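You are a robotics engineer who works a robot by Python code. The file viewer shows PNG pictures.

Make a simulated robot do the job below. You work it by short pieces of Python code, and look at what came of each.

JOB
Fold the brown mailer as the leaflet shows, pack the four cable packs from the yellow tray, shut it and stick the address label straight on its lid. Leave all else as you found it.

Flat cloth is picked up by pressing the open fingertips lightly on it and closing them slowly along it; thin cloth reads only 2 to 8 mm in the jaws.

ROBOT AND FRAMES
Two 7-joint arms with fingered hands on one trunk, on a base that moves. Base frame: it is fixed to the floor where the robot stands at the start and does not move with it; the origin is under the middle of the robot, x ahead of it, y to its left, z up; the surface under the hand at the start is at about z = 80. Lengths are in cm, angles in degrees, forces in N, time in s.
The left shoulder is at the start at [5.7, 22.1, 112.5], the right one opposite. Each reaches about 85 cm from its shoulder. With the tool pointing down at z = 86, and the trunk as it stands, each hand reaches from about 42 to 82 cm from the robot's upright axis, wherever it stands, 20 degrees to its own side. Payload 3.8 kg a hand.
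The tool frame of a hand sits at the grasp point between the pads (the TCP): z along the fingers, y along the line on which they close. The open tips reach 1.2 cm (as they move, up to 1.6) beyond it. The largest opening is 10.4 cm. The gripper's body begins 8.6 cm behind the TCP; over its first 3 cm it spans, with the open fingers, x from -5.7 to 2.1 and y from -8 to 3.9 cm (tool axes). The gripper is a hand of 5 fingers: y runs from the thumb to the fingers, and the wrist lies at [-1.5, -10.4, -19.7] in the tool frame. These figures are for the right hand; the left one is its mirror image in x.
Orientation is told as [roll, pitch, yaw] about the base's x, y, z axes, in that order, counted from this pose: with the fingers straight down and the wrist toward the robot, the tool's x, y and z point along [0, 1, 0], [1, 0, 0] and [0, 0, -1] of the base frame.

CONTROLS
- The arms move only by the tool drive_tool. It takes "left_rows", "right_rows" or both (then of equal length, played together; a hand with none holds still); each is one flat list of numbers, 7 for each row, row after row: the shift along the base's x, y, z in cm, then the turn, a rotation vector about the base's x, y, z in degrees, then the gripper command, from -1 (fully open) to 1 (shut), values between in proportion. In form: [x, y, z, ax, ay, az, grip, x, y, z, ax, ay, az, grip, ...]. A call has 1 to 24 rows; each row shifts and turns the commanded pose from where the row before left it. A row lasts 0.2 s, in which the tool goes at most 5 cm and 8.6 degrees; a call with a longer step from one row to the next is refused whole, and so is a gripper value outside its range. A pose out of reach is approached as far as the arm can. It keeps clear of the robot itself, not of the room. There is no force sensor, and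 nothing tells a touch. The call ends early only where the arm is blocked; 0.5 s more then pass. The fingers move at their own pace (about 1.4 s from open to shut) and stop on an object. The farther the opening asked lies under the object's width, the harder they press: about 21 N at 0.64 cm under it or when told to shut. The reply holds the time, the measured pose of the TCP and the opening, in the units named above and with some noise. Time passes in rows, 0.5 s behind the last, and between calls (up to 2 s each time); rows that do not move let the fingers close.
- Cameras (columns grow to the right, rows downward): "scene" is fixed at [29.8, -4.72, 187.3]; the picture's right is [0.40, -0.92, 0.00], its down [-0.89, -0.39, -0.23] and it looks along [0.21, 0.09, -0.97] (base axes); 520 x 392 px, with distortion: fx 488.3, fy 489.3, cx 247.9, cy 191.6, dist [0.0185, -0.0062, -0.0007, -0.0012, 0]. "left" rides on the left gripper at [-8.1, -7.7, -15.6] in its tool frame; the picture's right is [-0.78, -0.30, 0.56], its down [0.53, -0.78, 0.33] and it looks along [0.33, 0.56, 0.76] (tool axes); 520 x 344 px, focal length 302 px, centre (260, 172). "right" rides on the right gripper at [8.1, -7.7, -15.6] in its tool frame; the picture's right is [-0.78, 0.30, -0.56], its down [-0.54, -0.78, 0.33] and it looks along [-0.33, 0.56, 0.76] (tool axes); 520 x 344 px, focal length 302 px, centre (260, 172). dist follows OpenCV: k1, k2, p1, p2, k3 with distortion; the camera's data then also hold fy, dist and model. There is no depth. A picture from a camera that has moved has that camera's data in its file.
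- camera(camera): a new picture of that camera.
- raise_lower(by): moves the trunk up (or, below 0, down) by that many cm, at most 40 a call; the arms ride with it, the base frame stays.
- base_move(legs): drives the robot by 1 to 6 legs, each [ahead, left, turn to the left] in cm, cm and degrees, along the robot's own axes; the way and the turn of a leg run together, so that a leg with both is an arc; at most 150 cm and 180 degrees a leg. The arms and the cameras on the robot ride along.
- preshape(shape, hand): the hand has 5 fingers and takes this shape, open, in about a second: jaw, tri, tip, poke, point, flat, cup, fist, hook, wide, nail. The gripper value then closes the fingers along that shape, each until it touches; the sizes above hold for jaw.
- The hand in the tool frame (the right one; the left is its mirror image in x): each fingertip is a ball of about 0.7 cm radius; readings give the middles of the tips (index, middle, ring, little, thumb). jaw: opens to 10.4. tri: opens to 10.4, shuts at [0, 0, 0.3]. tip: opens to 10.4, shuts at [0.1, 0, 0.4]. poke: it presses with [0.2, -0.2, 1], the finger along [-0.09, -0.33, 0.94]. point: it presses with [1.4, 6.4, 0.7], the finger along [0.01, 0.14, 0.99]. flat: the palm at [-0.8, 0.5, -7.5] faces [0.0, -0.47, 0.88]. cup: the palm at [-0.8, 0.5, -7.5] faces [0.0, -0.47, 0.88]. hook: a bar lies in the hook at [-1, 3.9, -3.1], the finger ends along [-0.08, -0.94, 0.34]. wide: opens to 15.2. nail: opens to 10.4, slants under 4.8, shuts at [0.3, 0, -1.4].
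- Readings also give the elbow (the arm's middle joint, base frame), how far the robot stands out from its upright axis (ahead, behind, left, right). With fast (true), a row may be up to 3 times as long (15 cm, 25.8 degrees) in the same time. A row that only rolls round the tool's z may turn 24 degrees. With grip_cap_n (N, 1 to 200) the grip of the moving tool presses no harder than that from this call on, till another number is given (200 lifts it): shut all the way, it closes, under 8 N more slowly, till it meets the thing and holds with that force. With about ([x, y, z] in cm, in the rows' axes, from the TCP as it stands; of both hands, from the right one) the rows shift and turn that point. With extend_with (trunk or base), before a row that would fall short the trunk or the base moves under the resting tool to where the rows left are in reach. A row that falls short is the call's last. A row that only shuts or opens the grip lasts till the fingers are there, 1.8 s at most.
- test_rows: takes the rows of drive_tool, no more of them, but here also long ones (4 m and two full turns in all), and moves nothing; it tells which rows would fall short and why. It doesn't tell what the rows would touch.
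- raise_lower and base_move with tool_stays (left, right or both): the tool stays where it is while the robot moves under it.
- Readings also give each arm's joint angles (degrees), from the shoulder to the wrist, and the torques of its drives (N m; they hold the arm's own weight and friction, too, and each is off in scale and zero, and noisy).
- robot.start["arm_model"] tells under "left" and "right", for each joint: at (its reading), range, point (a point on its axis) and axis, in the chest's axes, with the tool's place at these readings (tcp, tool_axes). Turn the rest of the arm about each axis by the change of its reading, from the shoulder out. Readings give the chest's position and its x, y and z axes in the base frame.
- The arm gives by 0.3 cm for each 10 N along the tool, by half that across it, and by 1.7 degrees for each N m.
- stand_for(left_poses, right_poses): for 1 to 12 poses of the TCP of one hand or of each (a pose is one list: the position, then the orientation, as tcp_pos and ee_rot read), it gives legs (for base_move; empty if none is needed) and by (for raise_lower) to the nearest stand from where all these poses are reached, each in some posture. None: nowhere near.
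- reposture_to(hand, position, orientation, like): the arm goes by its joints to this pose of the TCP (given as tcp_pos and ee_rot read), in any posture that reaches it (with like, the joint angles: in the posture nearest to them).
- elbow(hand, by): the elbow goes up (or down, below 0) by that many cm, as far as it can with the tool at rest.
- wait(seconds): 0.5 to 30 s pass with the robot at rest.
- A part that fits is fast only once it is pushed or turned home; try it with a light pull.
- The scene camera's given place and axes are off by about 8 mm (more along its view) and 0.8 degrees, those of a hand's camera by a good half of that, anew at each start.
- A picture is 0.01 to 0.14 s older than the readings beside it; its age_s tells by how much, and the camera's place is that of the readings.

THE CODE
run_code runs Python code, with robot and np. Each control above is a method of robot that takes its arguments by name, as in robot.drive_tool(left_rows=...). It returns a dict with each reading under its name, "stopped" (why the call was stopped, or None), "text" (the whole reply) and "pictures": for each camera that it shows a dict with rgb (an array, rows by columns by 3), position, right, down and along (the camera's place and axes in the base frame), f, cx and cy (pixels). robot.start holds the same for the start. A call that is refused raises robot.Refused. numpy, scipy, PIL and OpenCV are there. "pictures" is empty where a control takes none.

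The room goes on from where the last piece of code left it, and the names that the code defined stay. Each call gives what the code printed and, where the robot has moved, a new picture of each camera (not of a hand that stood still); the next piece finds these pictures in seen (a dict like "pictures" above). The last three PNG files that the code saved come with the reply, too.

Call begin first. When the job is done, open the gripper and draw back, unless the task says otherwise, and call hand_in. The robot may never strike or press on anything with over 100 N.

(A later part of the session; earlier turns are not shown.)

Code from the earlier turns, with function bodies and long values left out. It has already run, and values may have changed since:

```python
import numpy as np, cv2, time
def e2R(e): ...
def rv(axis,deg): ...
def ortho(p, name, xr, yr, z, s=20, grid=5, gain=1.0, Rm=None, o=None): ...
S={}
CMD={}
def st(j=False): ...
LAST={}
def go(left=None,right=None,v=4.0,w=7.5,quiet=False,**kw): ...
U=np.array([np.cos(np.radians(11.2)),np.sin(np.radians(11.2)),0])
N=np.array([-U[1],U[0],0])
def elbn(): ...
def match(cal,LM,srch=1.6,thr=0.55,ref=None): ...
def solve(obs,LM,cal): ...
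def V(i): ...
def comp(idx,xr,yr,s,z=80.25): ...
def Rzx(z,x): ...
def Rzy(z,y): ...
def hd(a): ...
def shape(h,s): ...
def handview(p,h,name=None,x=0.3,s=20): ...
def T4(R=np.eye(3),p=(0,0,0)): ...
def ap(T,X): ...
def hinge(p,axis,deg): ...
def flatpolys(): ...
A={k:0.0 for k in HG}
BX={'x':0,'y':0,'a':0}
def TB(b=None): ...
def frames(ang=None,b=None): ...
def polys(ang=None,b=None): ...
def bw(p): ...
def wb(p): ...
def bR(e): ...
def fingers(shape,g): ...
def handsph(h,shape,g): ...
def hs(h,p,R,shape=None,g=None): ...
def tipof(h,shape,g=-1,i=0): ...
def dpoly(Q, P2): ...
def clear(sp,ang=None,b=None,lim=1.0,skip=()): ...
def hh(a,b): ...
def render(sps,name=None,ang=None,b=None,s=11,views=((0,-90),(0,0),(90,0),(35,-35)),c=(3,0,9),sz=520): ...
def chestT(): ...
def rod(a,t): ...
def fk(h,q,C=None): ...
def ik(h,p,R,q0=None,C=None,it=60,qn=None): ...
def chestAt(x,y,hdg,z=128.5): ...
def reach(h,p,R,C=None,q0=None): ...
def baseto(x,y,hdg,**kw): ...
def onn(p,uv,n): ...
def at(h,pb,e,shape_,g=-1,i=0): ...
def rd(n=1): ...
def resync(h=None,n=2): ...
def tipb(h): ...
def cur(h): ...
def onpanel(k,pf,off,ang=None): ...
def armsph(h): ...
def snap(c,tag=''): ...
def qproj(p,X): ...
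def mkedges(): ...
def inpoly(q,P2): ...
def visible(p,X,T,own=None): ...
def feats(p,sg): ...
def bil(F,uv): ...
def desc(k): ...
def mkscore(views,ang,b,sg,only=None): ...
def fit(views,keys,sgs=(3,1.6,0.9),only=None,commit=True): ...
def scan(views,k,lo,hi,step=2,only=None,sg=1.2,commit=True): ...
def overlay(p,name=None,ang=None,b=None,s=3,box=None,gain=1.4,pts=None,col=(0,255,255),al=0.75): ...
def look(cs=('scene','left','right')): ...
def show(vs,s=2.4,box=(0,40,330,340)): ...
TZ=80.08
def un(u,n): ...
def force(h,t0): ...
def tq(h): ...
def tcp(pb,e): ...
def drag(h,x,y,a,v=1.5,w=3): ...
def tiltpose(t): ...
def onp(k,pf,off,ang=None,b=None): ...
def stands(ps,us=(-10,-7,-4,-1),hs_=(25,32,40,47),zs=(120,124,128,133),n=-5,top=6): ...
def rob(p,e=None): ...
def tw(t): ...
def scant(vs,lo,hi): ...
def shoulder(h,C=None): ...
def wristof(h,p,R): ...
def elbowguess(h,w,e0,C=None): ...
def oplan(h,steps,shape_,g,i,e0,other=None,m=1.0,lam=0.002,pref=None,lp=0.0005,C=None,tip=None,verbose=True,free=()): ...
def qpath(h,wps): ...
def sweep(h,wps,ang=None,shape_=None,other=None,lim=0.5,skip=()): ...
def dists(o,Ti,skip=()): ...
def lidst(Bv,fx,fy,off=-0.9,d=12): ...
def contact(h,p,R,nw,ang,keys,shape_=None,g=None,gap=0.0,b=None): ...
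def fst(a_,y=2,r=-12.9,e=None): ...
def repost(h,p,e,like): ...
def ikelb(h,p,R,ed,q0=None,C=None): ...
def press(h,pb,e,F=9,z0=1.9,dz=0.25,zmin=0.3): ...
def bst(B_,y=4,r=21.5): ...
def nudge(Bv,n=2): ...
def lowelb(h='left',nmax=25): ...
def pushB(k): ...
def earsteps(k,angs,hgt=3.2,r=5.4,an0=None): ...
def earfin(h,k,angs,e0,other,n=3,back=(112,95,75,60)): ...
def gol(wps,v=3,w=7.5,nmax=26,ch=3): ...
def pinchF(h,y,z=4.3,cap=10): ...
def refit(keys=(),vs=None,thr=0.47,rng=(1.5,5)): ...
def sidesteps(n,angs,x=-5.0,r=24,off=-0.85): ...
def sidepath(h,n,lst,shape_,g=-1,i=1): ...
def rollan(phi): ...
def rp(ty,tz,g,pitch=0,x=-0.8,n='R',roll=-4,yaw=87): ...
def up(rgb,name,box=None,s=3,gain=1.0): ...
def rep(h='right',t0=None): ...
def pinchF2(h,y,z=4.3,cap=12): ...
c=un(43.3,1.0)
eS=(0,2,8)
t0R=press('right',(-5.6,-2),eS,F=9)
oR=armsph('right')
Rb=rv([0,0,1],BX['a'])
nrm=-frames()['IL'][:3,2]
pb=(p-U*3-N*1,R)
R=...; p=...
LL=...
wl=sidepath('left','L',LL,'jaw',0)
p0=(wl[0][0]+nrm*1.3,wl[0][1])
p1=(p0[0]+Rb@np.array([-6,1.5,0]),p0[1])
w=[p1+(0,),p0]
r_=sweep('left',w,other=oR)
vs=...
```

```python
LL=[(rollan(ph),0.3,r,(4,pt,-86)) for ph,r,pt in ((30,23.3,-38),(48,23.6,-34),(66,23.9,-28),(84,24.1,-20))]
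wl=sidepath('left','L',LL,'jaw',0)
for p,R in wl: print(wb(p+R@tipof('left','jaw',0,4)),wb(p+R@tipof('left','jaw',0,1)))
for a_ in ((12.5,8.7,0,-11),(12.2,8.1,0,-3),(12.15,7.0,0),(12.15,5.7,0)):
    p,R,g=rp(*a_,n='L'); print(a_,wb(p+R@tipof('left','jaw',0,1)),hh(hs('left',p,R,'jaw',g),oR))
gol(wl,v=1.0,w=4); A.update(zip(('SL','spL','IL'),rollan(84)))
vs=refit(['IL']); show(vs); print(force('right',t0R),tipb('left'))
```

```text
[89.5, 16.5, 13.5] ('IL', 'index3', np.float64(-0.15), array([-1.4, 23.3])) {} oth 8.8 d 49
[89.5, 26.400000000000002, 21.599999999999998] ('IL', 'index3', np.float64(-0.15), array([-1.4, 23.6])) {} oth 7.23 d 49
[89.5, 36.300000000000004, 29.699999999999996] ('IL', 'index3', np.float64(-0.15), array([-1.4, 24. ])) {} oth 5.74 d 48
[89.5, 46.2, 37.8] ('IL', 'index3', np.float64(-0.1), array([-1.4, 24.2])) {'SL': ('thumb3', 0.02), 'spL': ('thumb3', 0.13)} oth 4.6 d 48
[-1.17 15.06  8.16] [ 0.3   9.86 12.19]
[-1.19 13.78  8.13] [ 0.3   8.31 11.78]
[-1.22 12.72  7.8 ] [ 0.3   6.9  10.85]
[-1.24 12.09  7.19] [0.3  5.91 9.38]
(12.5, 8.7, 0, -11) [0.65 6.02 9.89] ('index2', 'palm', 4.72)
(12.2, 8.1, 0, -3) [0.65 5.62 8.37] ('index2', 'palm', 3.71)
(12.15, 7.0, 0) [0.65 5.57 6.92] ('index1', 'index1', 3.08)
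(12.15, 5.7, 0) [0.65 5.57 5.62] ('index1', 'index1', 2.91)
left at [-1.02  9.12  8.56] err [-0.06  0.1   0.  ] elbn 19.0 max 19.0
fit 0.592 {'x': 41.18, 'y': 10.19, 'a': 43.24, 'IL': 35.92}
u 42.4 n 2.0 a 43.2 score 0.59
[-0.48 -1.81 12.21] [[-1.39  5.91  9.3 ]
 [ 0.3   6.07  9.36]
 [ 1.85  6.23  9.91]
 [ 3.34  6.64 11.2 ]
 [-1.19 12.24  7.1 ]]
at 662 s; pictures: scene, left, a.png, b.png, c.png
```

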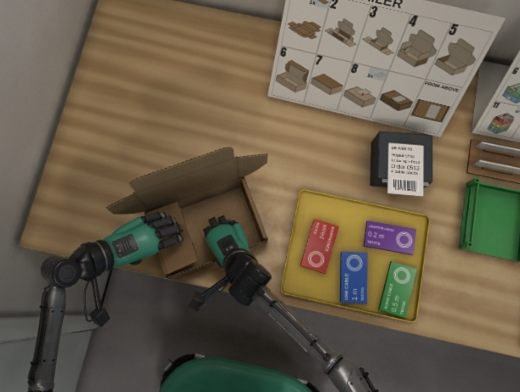

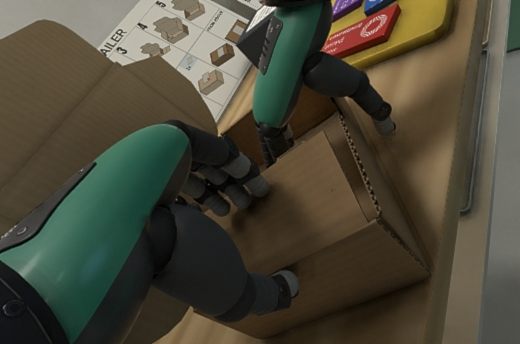

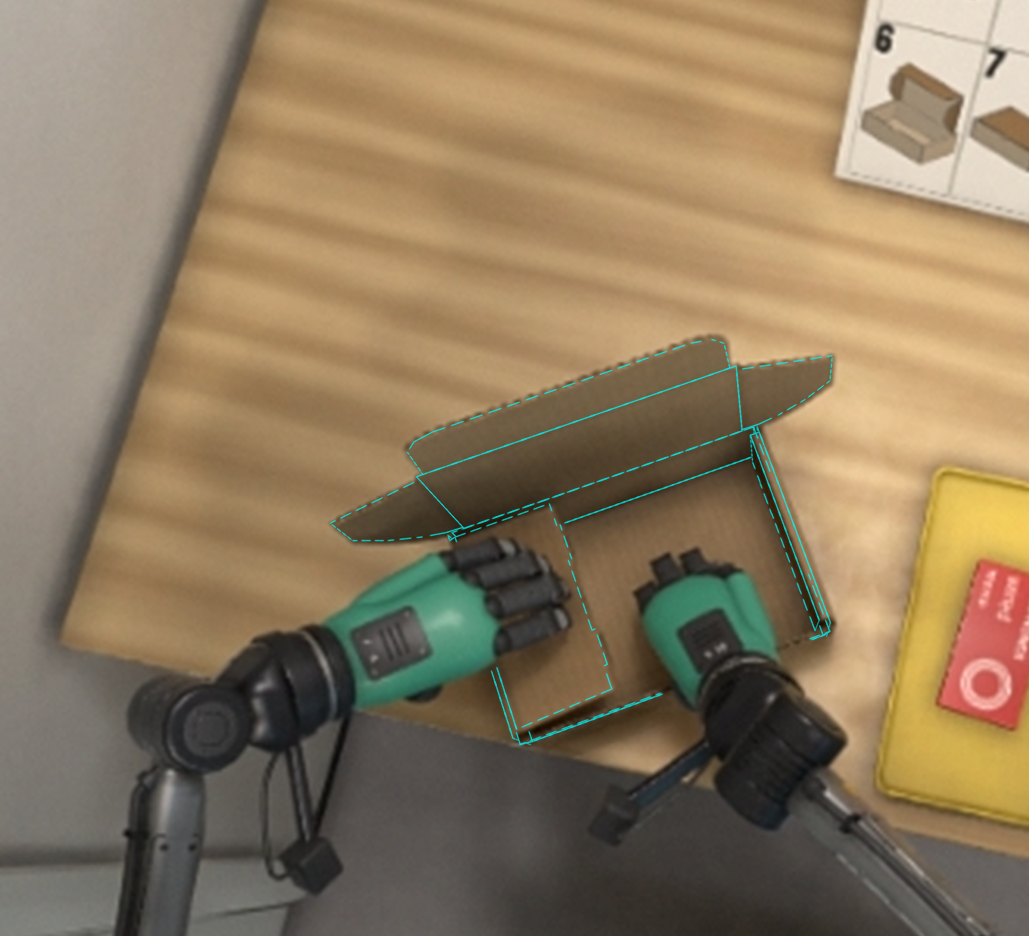

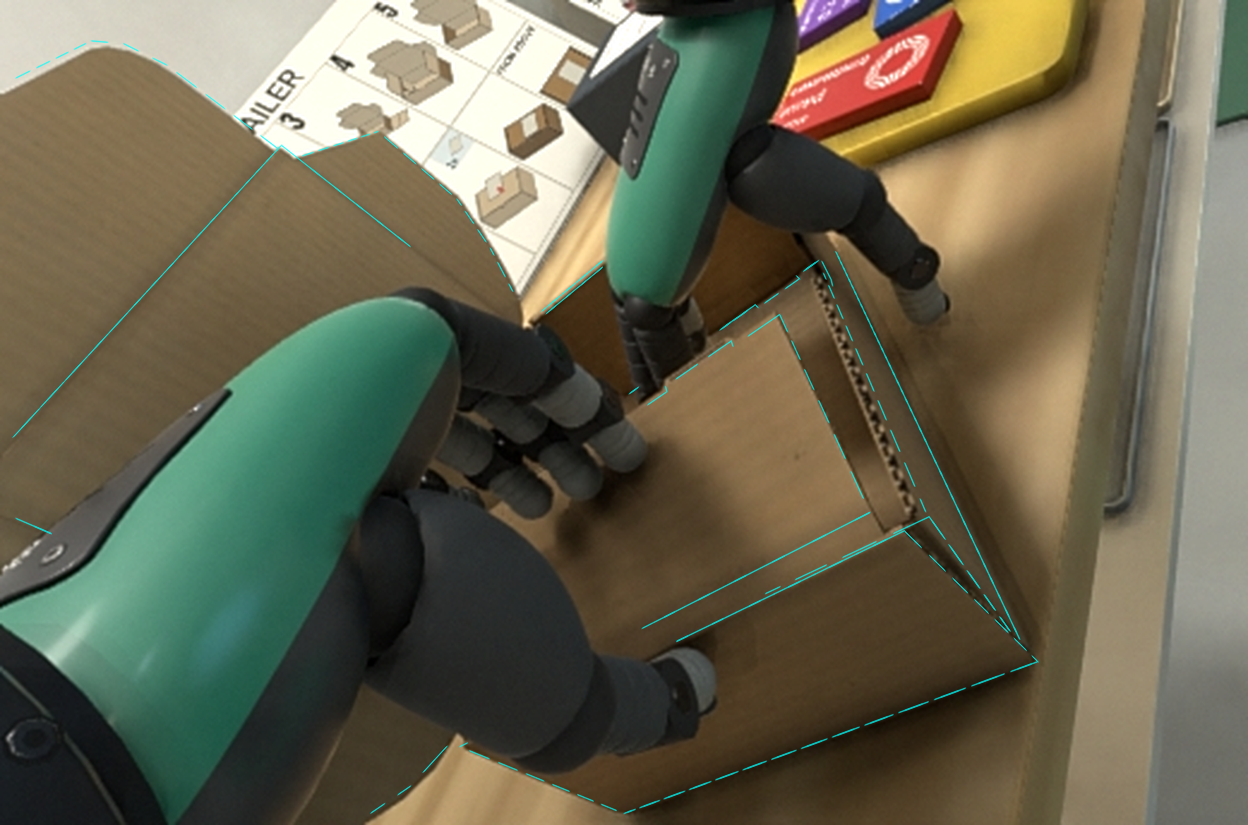

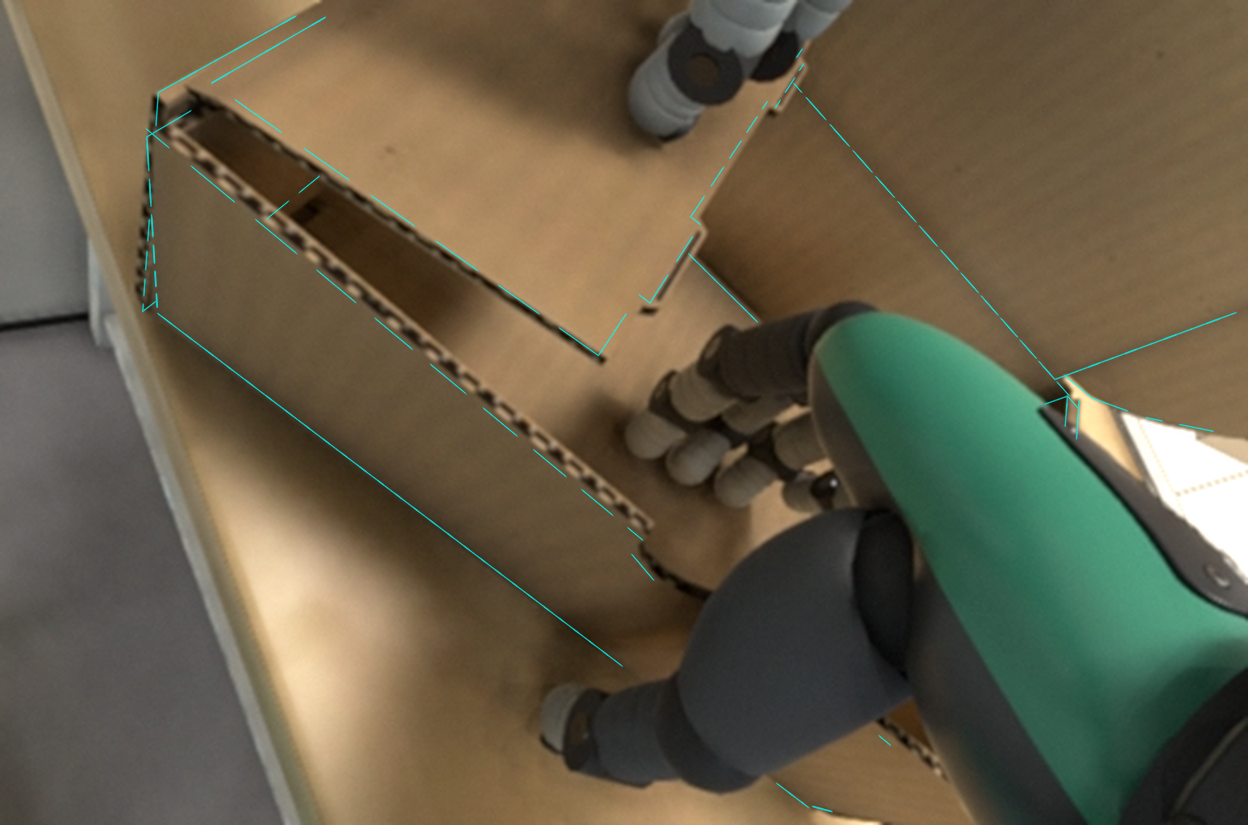

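```python
seq=[(12.2,7.3,0,-12),(12.2,7.2,0,-4),(12.15,6.6,0),(12.15,5.7,0),(12.2,4.9,.08),(12.2,4.3,.18),(12.2,3.5,.34)]
w=[rp(*a_,n='L') for a_ in seq]
sweep('left',w,other=oR,skip=('IL','spL','SL','eFL','eBL'),lim=1.0)
t0L=tq('left')
for x in w:
    go(left=x,v=0.8,w=4,quiet=True); print(tipb('left')[[0,1,4]].ravel(),S['left_finger_gap'],force('left',t0L),elbn())
    if not LAST['ok']: break
A.update(zip(('SL','spL','IL'),rollan(140)))
vs=refit(['IL']); show(vs); print(force('right',t0R))
```

```text
sweep left {}
[-1.01  5.78  8.53  0.69  5.92  8.59 -0.76 12.36  7.23] 5.28 [-0.37 -1.69  0.33] 19.7
[-0.83  5.46  7.66  0.75  5.67  7.54 -0.69 12.23  7.1 ] 5.24 [-0.72 -1.19  1.02] 20.2
[-1.07  5.54  6.22  0.64  5.55  6.32 -0.82 12.12  6.35] 5.23 [-1.45 -0.84  0.25] 19.9
[-1.11  5.57  5.57  0.55  5.71  5.61 -0.91 12.29  5.63] 5.23 [-0.6  -1.03  0.46] 20.0
[-1.16  6.13  4.65  0.5   6.05  4.77 -0.97 12.34  4.7 ] 4.74 [-1.69 -1.14  1.63] 19.5
[-1.07  6.32  4.01  0.51  6.33  4.1  -0.75 11.92  4.12] 4.29 [-1.15 -2.15  1.28] 19.6
[-1.03  7.77  3.59  0.69  7.73  3.62 -0.71 11.88  3.72] 3.14 [-4.45  1.86  3.13] 19.8
fit 0.580 {'x': 41.19, 'y': 10.22, 'a': 43.17, 'IL': 66.14}
u 42.4 n 2.0 a 43.2 score 0.58
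[ 0.13 -1.72 11.71]
at 668 s; pictures: scene, left, a.png, b.png, c.png
```

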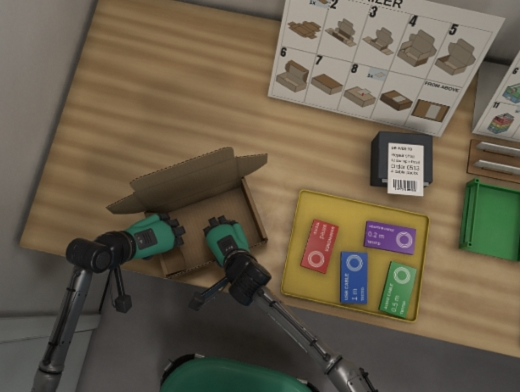

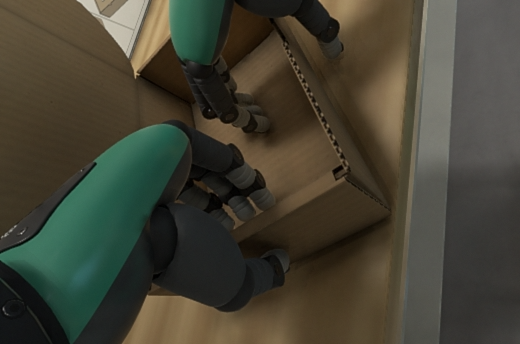

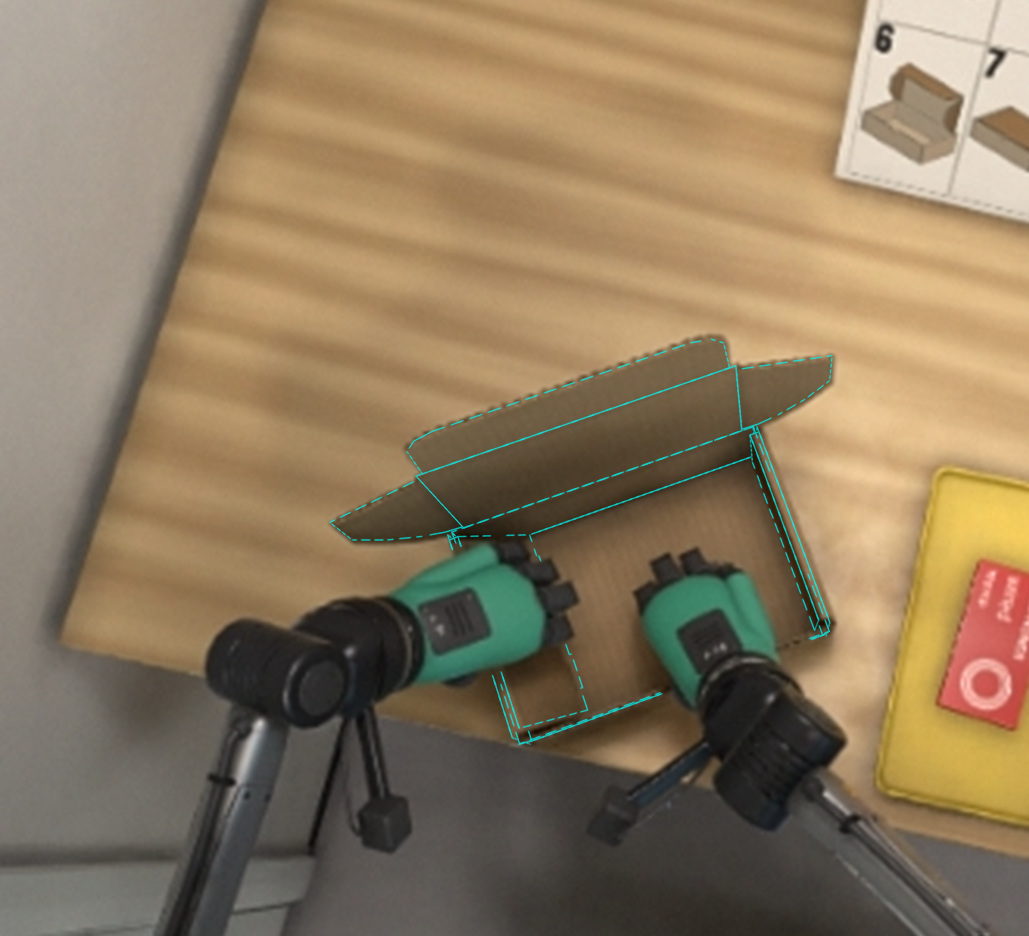

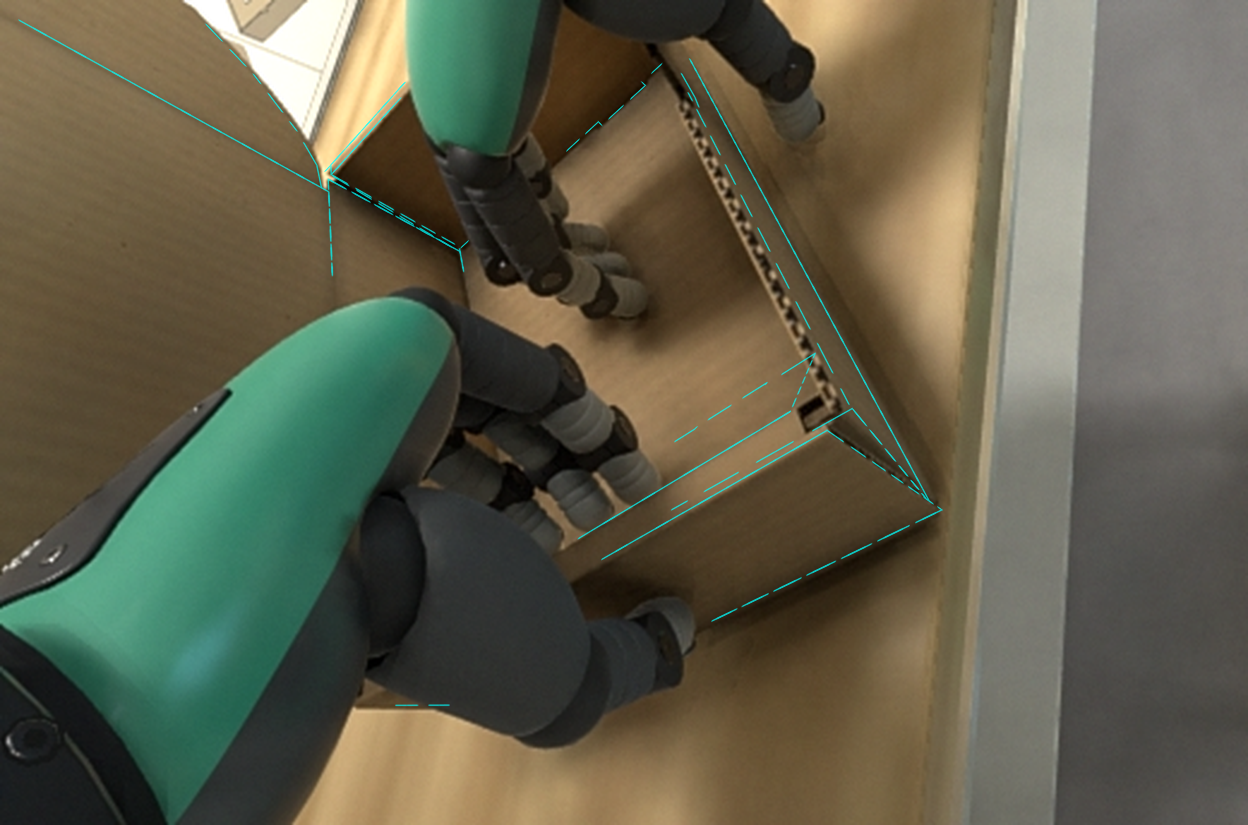

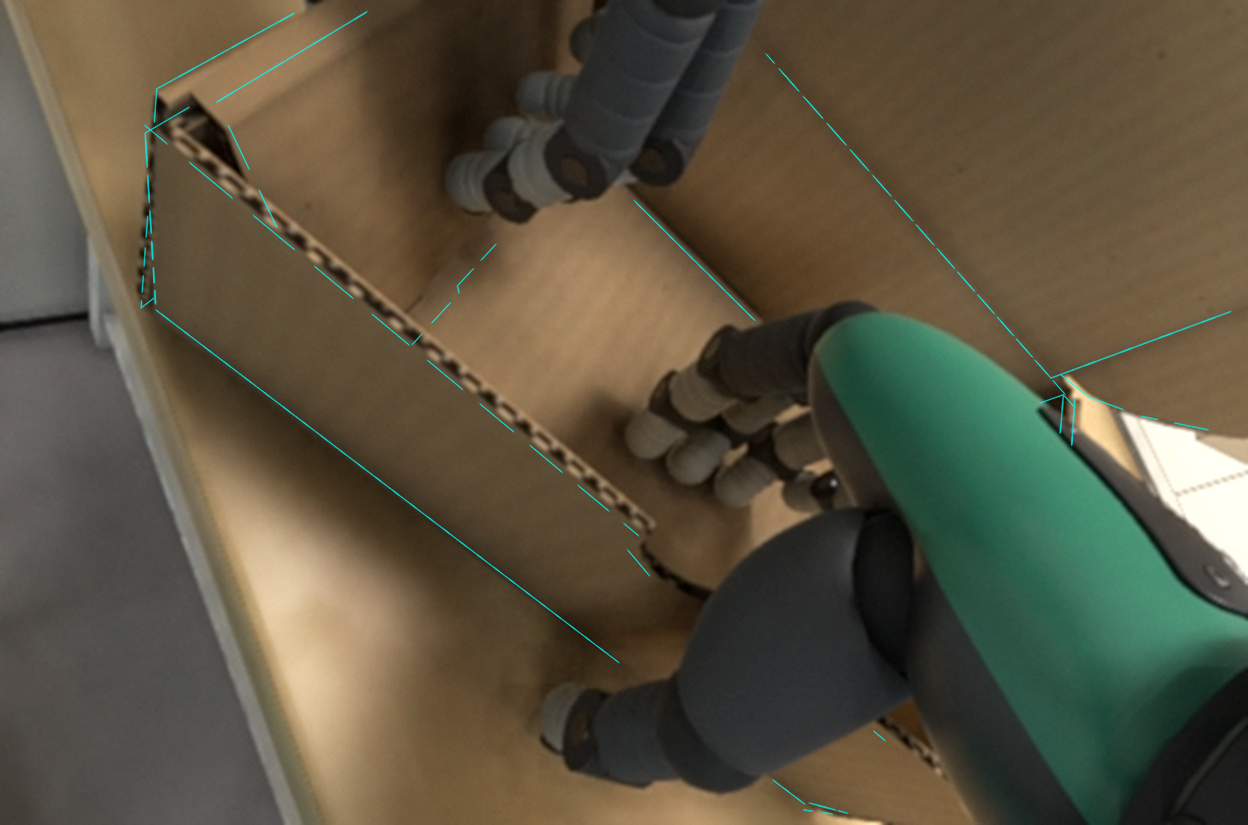

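```python
seq=[(12.25,2.4,.36),(12.15,1.5,.42),(12.1,1.45,.56,-2),(12.05,1.4,.7,-5),(12.05,1.35,.82,-8),(12.05,1.35,1.0,-8)]
w=[rp(*a_,n='L') for a_ in seq]
for x in w:
    go(left=x,v=0.6,w=3,quiet=True,grip_cap_n=200); print(tipb('left')[[0,1,4]].ravel(),S['left_finger_gap'],force('left',t0L),elbn())
    if not LAST['ok']: break
rd(1); print(S['left_finger_gap'])
A.update(SL=90,spL=90,IL=88)
vs=look(); show(vs); print(force('right',t0R))
```

```text
[-1.18  7.37  2.24  0.48  7.37  2.51 -0.92 12.02  2.32] 3.26 [-0.52 -0.8   1.65] 19.5
[-1.15  7.83  1.58  0.53  7.87  1.69 -0.82 11.94  1.68] 2.8 [-1.99  0.    6.61] 19.7
[-1.31  8.26  1.79  0.36  8.27  1.84 -0.87 12.03  1.7 ] 2.8 [ 0.87 -2.6  -0.76] 19.4
[-1.37  8.71  1.57  0.38  8.77  1.81 -0.87 11.97  1.55] 2.33 [ 1.83 -1.37  0.45] 19.8
[-1.27  9.36  1.73  0.49  9.42  1.86 -0.79 11.95  1.67] 1.88 [ 2.6  -0.61 -0.75] 19.9
[-1.35  9.97  1.49  0.47  9.85  1.65 -0.73 11.83  1.44] 1.41 [ 3.11 -1.77 -2.78] 20.1
1.3
[-0.45  0.06 11.77]
at 674 s; pictures: scene, left, a.png, b.png, c.png
```

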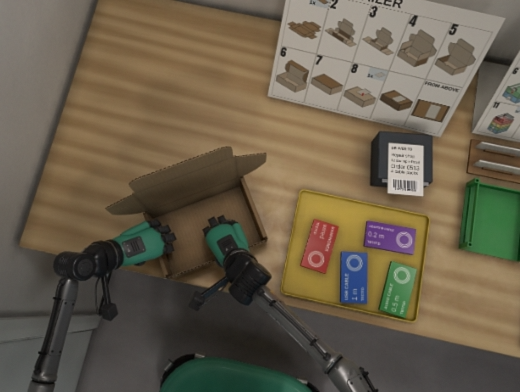

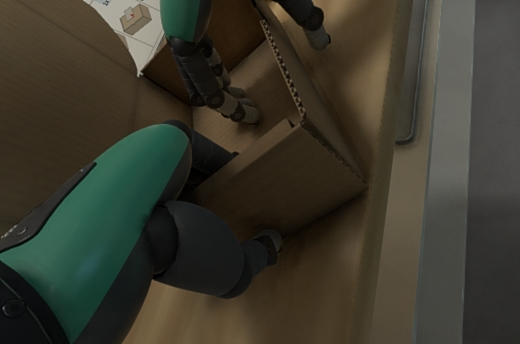

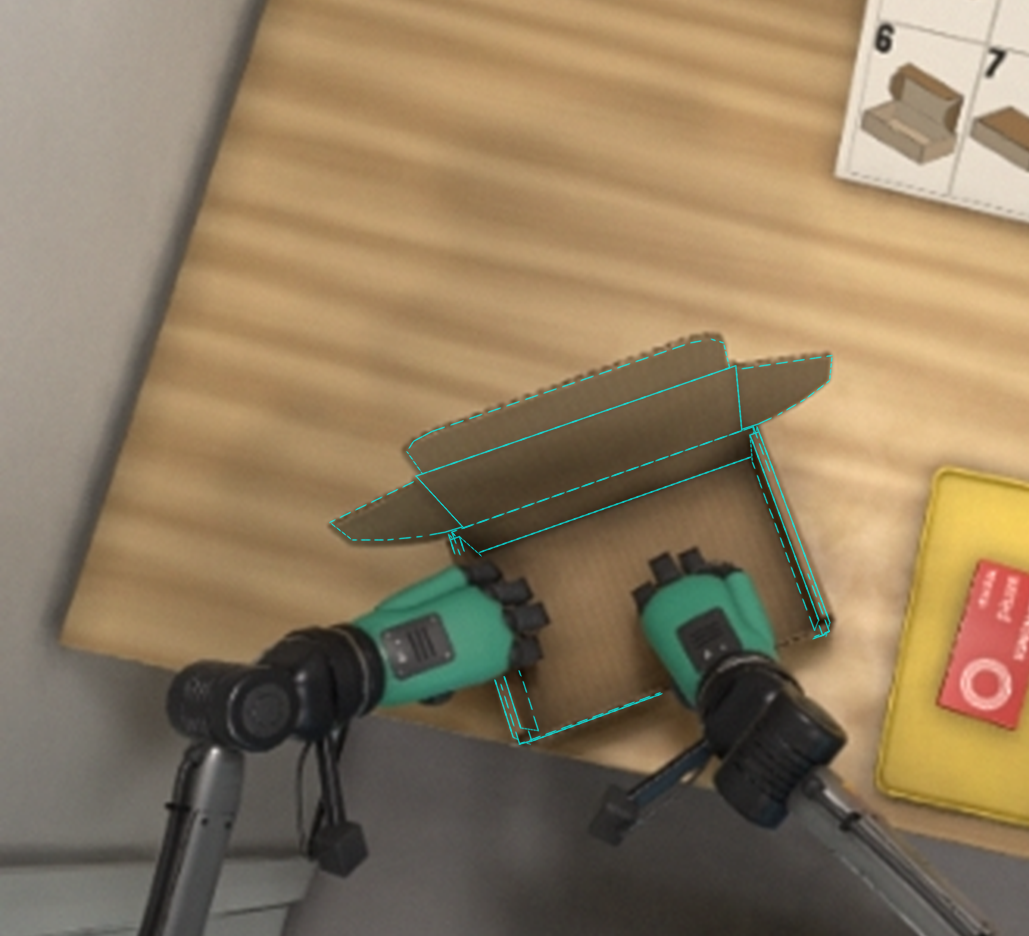

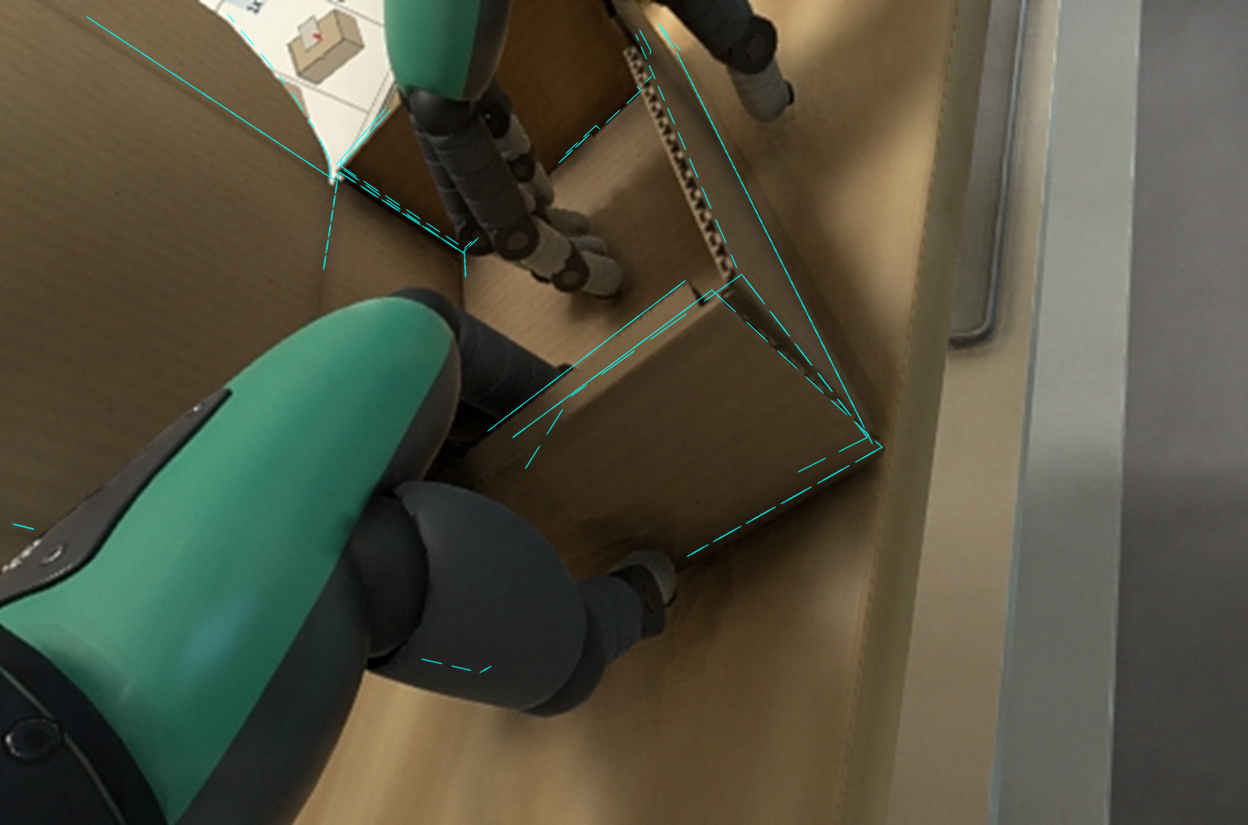

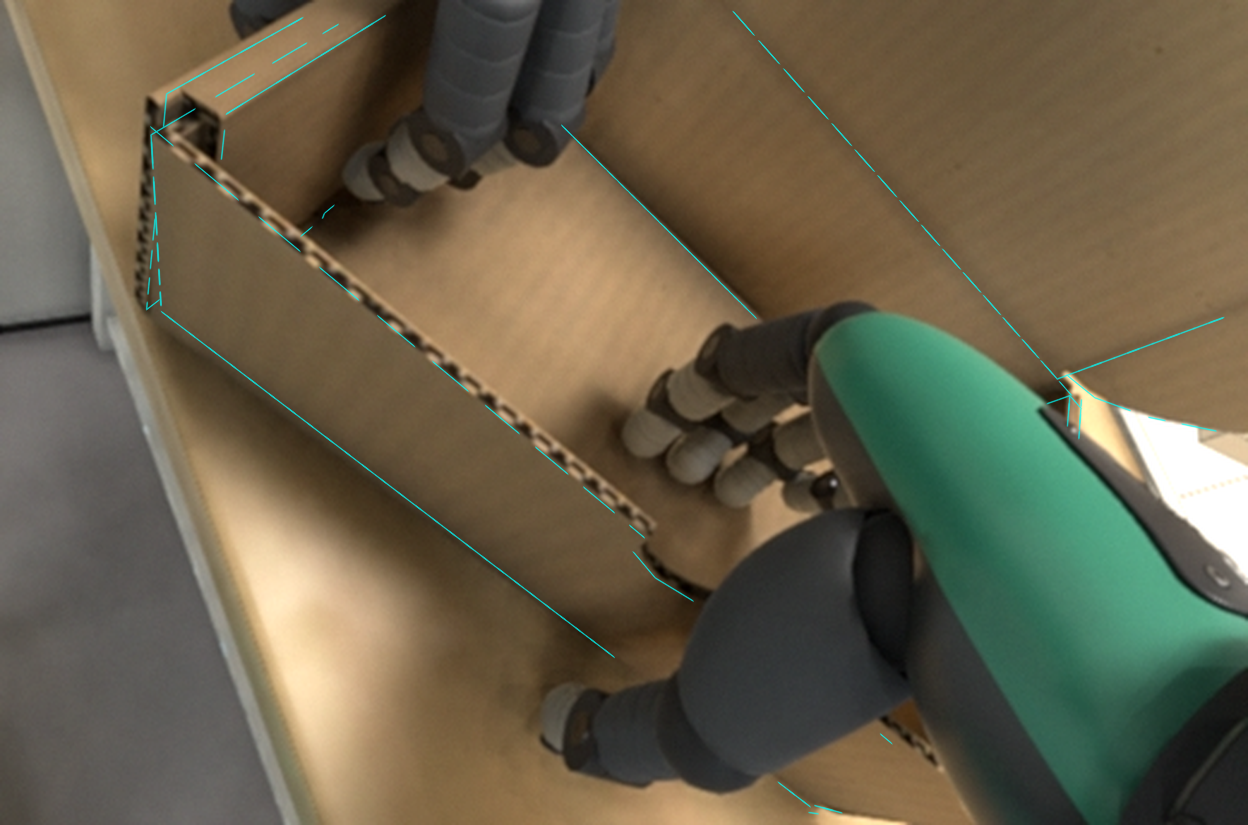

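```python
for a_ in [(12.0,1.35,1.0,-4),(11.95,1.35,1.0,1)]:
    go(left=rp(*a_,n='L'),v=0.6,w=3,quiet=True); print(tipb('left')[[0,1,4]].ravel(),S['left_finger_gap'],force('left',t0L))
rd(2); print(S['left_finger_gap'])
go(left=(None,None,0.6),quiet=True); print(tipb('left')[[0,1,4]].ravel())
go(left=(None,None,0.2),quiet=True); rd(1)
vs=look(); fit(vs,['x','y','a','IL'],sgs=(1.5,0.9)); show(vs)
```

```text
[-1.32  9.95  1.46  0.51  9.83  1.61 -0.88 11.77  1.53] 1.27 [ 0.92 -3.34 -1.71]
[-1.44 10.1   1.31  0.3  10.13  1.39 -0.78 12.05  1.55] 0.99 [ 0.34 -2.78  0.07]
0.83
[-1.26  9.2   1.27  0.45  9.49  1.39 -0.78 12.83  1.47]
fit 0.589 {'x': 41.21, 'y': 10.23, 'a': 43.9, 'IL': 89.18}
at 680 s; pictures: scene, left, a.png, b.png, c.png
```

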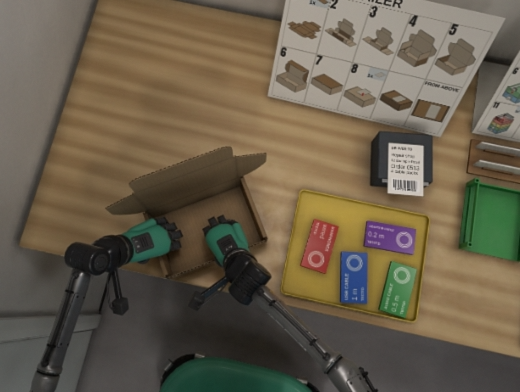

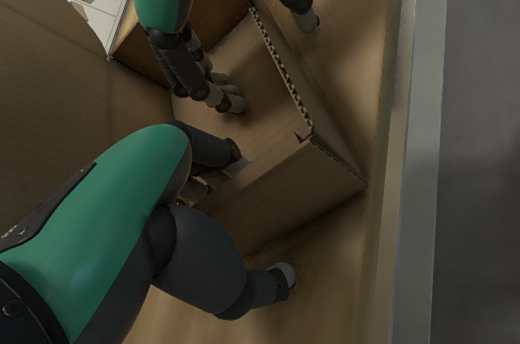

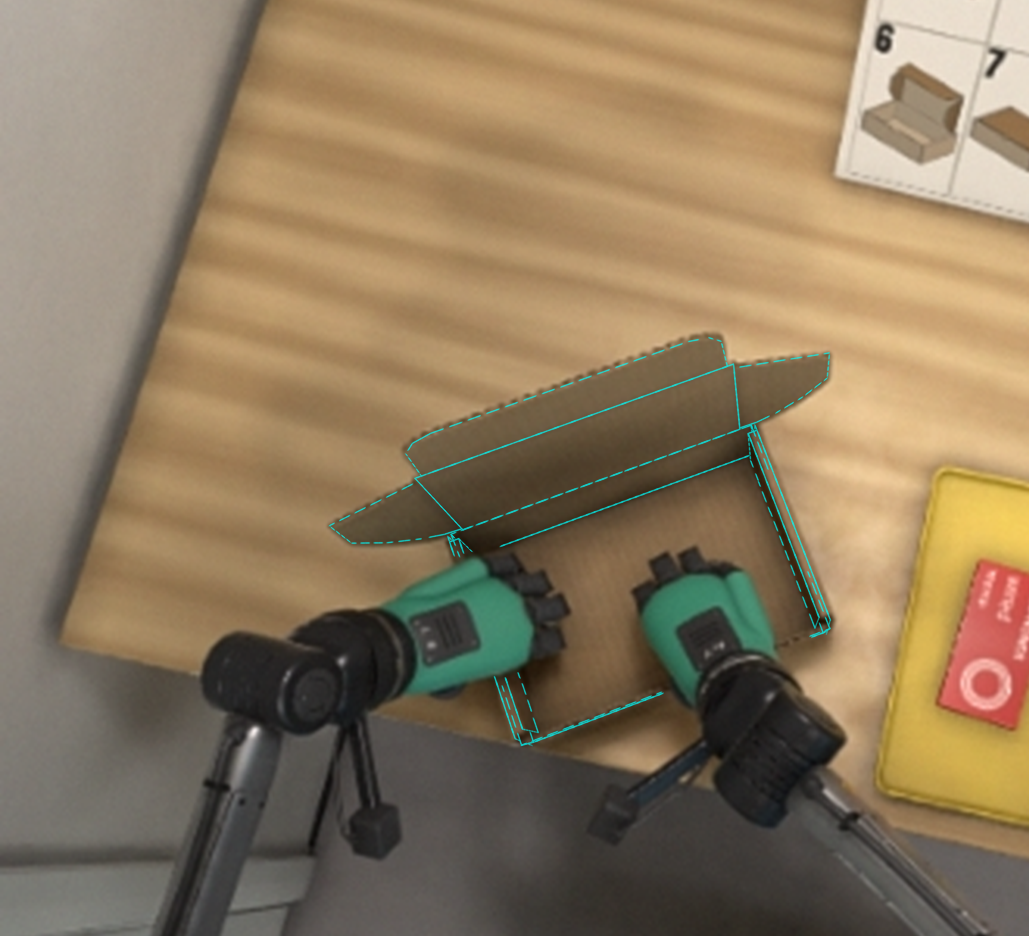

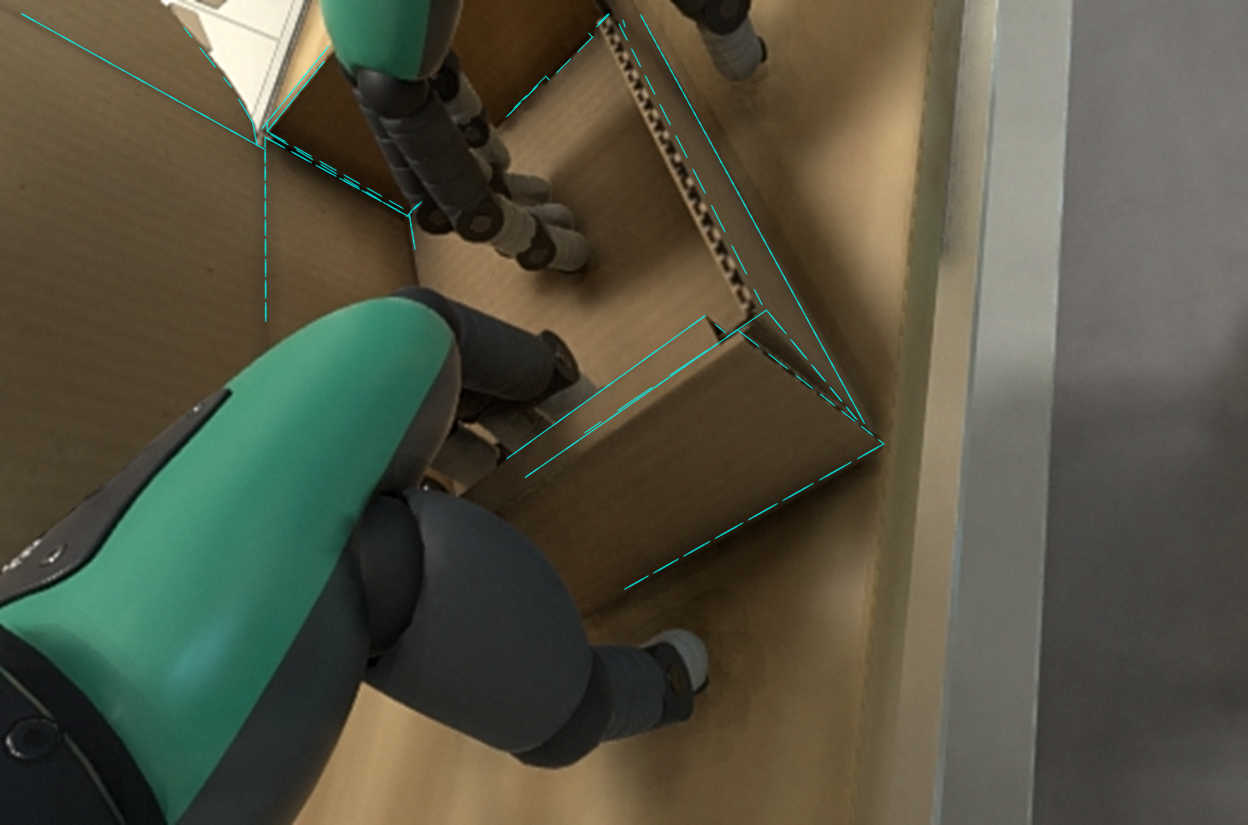

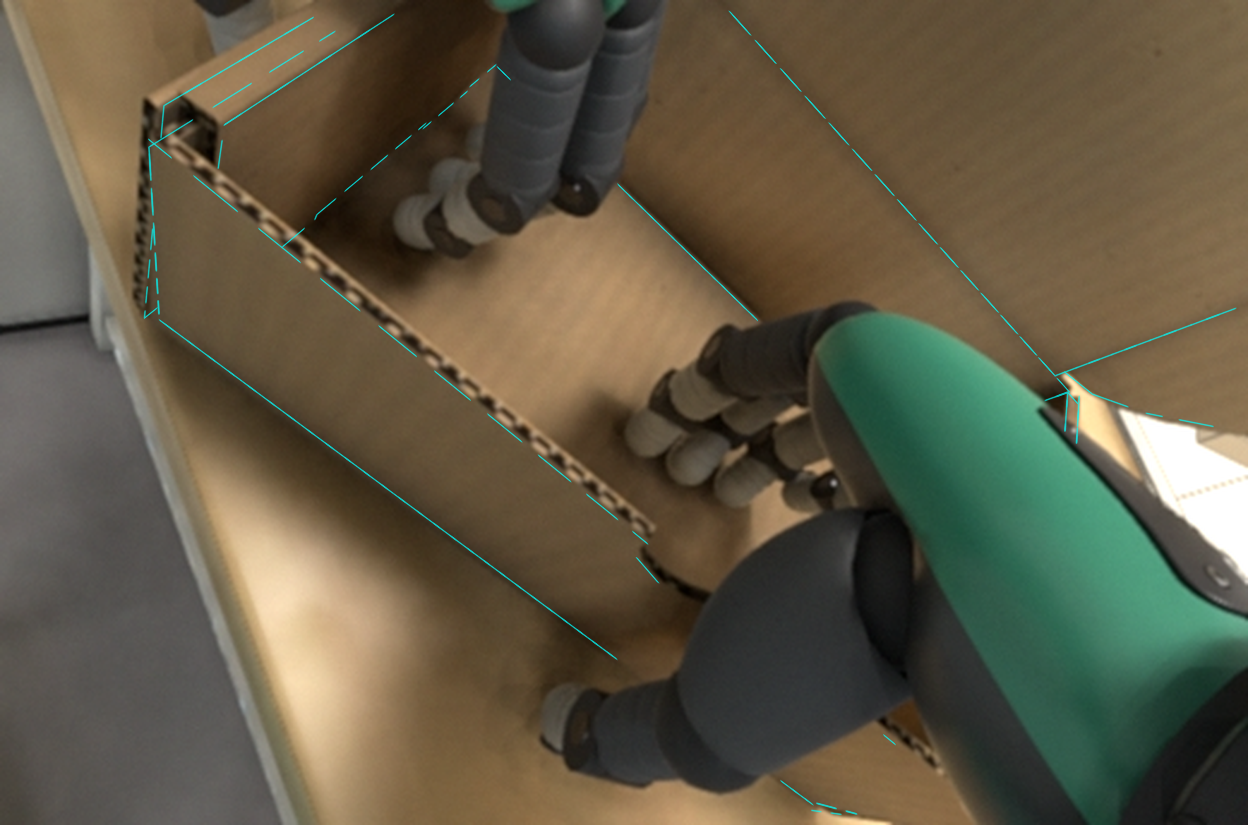

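```python
A.update(SL=90,spL=90,IL=90,eFL=90,eBL=90)
p,R=CMD['left']
w=[(p+np.array([0,0,9.5]),R),(un(31,22)+np.array([0,0,95]),e2R((0,0,-20)))]
sweep('left',w,other=oR,lim=0.3); gol(w,v=2.5,w=6)
p,R=CMD['right']
w=[(p+np.array([0,0,9.5]),R),(un(36,-18)+np.array([0,0,95]),e2R((0,0,20)))]
sweep('right',w,lim=0.3); go(right=w,v=3,w=6)
vs=refit(['F','B','lid']); st(1)
v_tray=[vs[0],vs[2]]
up(vs[2],'a.png',s=2.4,gain=1.3)
Rm=np.array([U,N,[0,0,1]]).T
ortho(vs[0],'b.png',(28,62),(-50,-12),TZ+1.5,s=24,grid=2,Rm=Rm,o=np.zeros(3),gain=1.2)
overlay(vs[1],'c.png',s=2.2)
```

```text
sweep left {}
left at [ 1.   22.9  14.87] err [-0.09 -0.17 -0.05] elbn 25.2 max 25.2
sweep right {'base': ('middle3', 0.08, 0), 'F': ('thumb1', 0.13, 0)}
right at [ 38.83 -10.41  95.35] [0.3, -0.1, 20.1] err [0.02 0.25 0.35] [0.32 0.01 0.1 ] gap 6.7 
fit 0.602 {'x': 41.23, 'y': 10.16, 'a': 43.93, 'F': 86.52, 'B': 87.94, 'lid': 0.56}
u 42.4 n 2.0 a 43.9 score 0.60
left [26.18, 27.43, 94.67] [-0.1, 0.0, -20.0] gap 4.2 jaw elb [-13.55, 23.04, 105.75]
   q [-2.1, 37.5, 17.4, 105.8, 59.5, -78.0, -32.4] tq [6.43, 9.2, 5.44, 5.34, 0.4, 0.85, -0.19]
right [38.83, -10.41, 95.35] [0.3, -0.1, 20.1] gap 6.7 jaw elb [21.34, -47.44, 116.71]
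   q [64.3, 31.7, -81.7, 103.8, 32.8, -71.8, 66.3] tq [15.7, -1.19, 8.03, 3.83, -0.37, 0.27, 0.12]
t 685.4 stopped None base [-9.23, -17.56, 10.1] chest [-11.61, -17.74, 128.48]
at 685 s; pictures: scene, right, left, a.png, b.png, c.png
```

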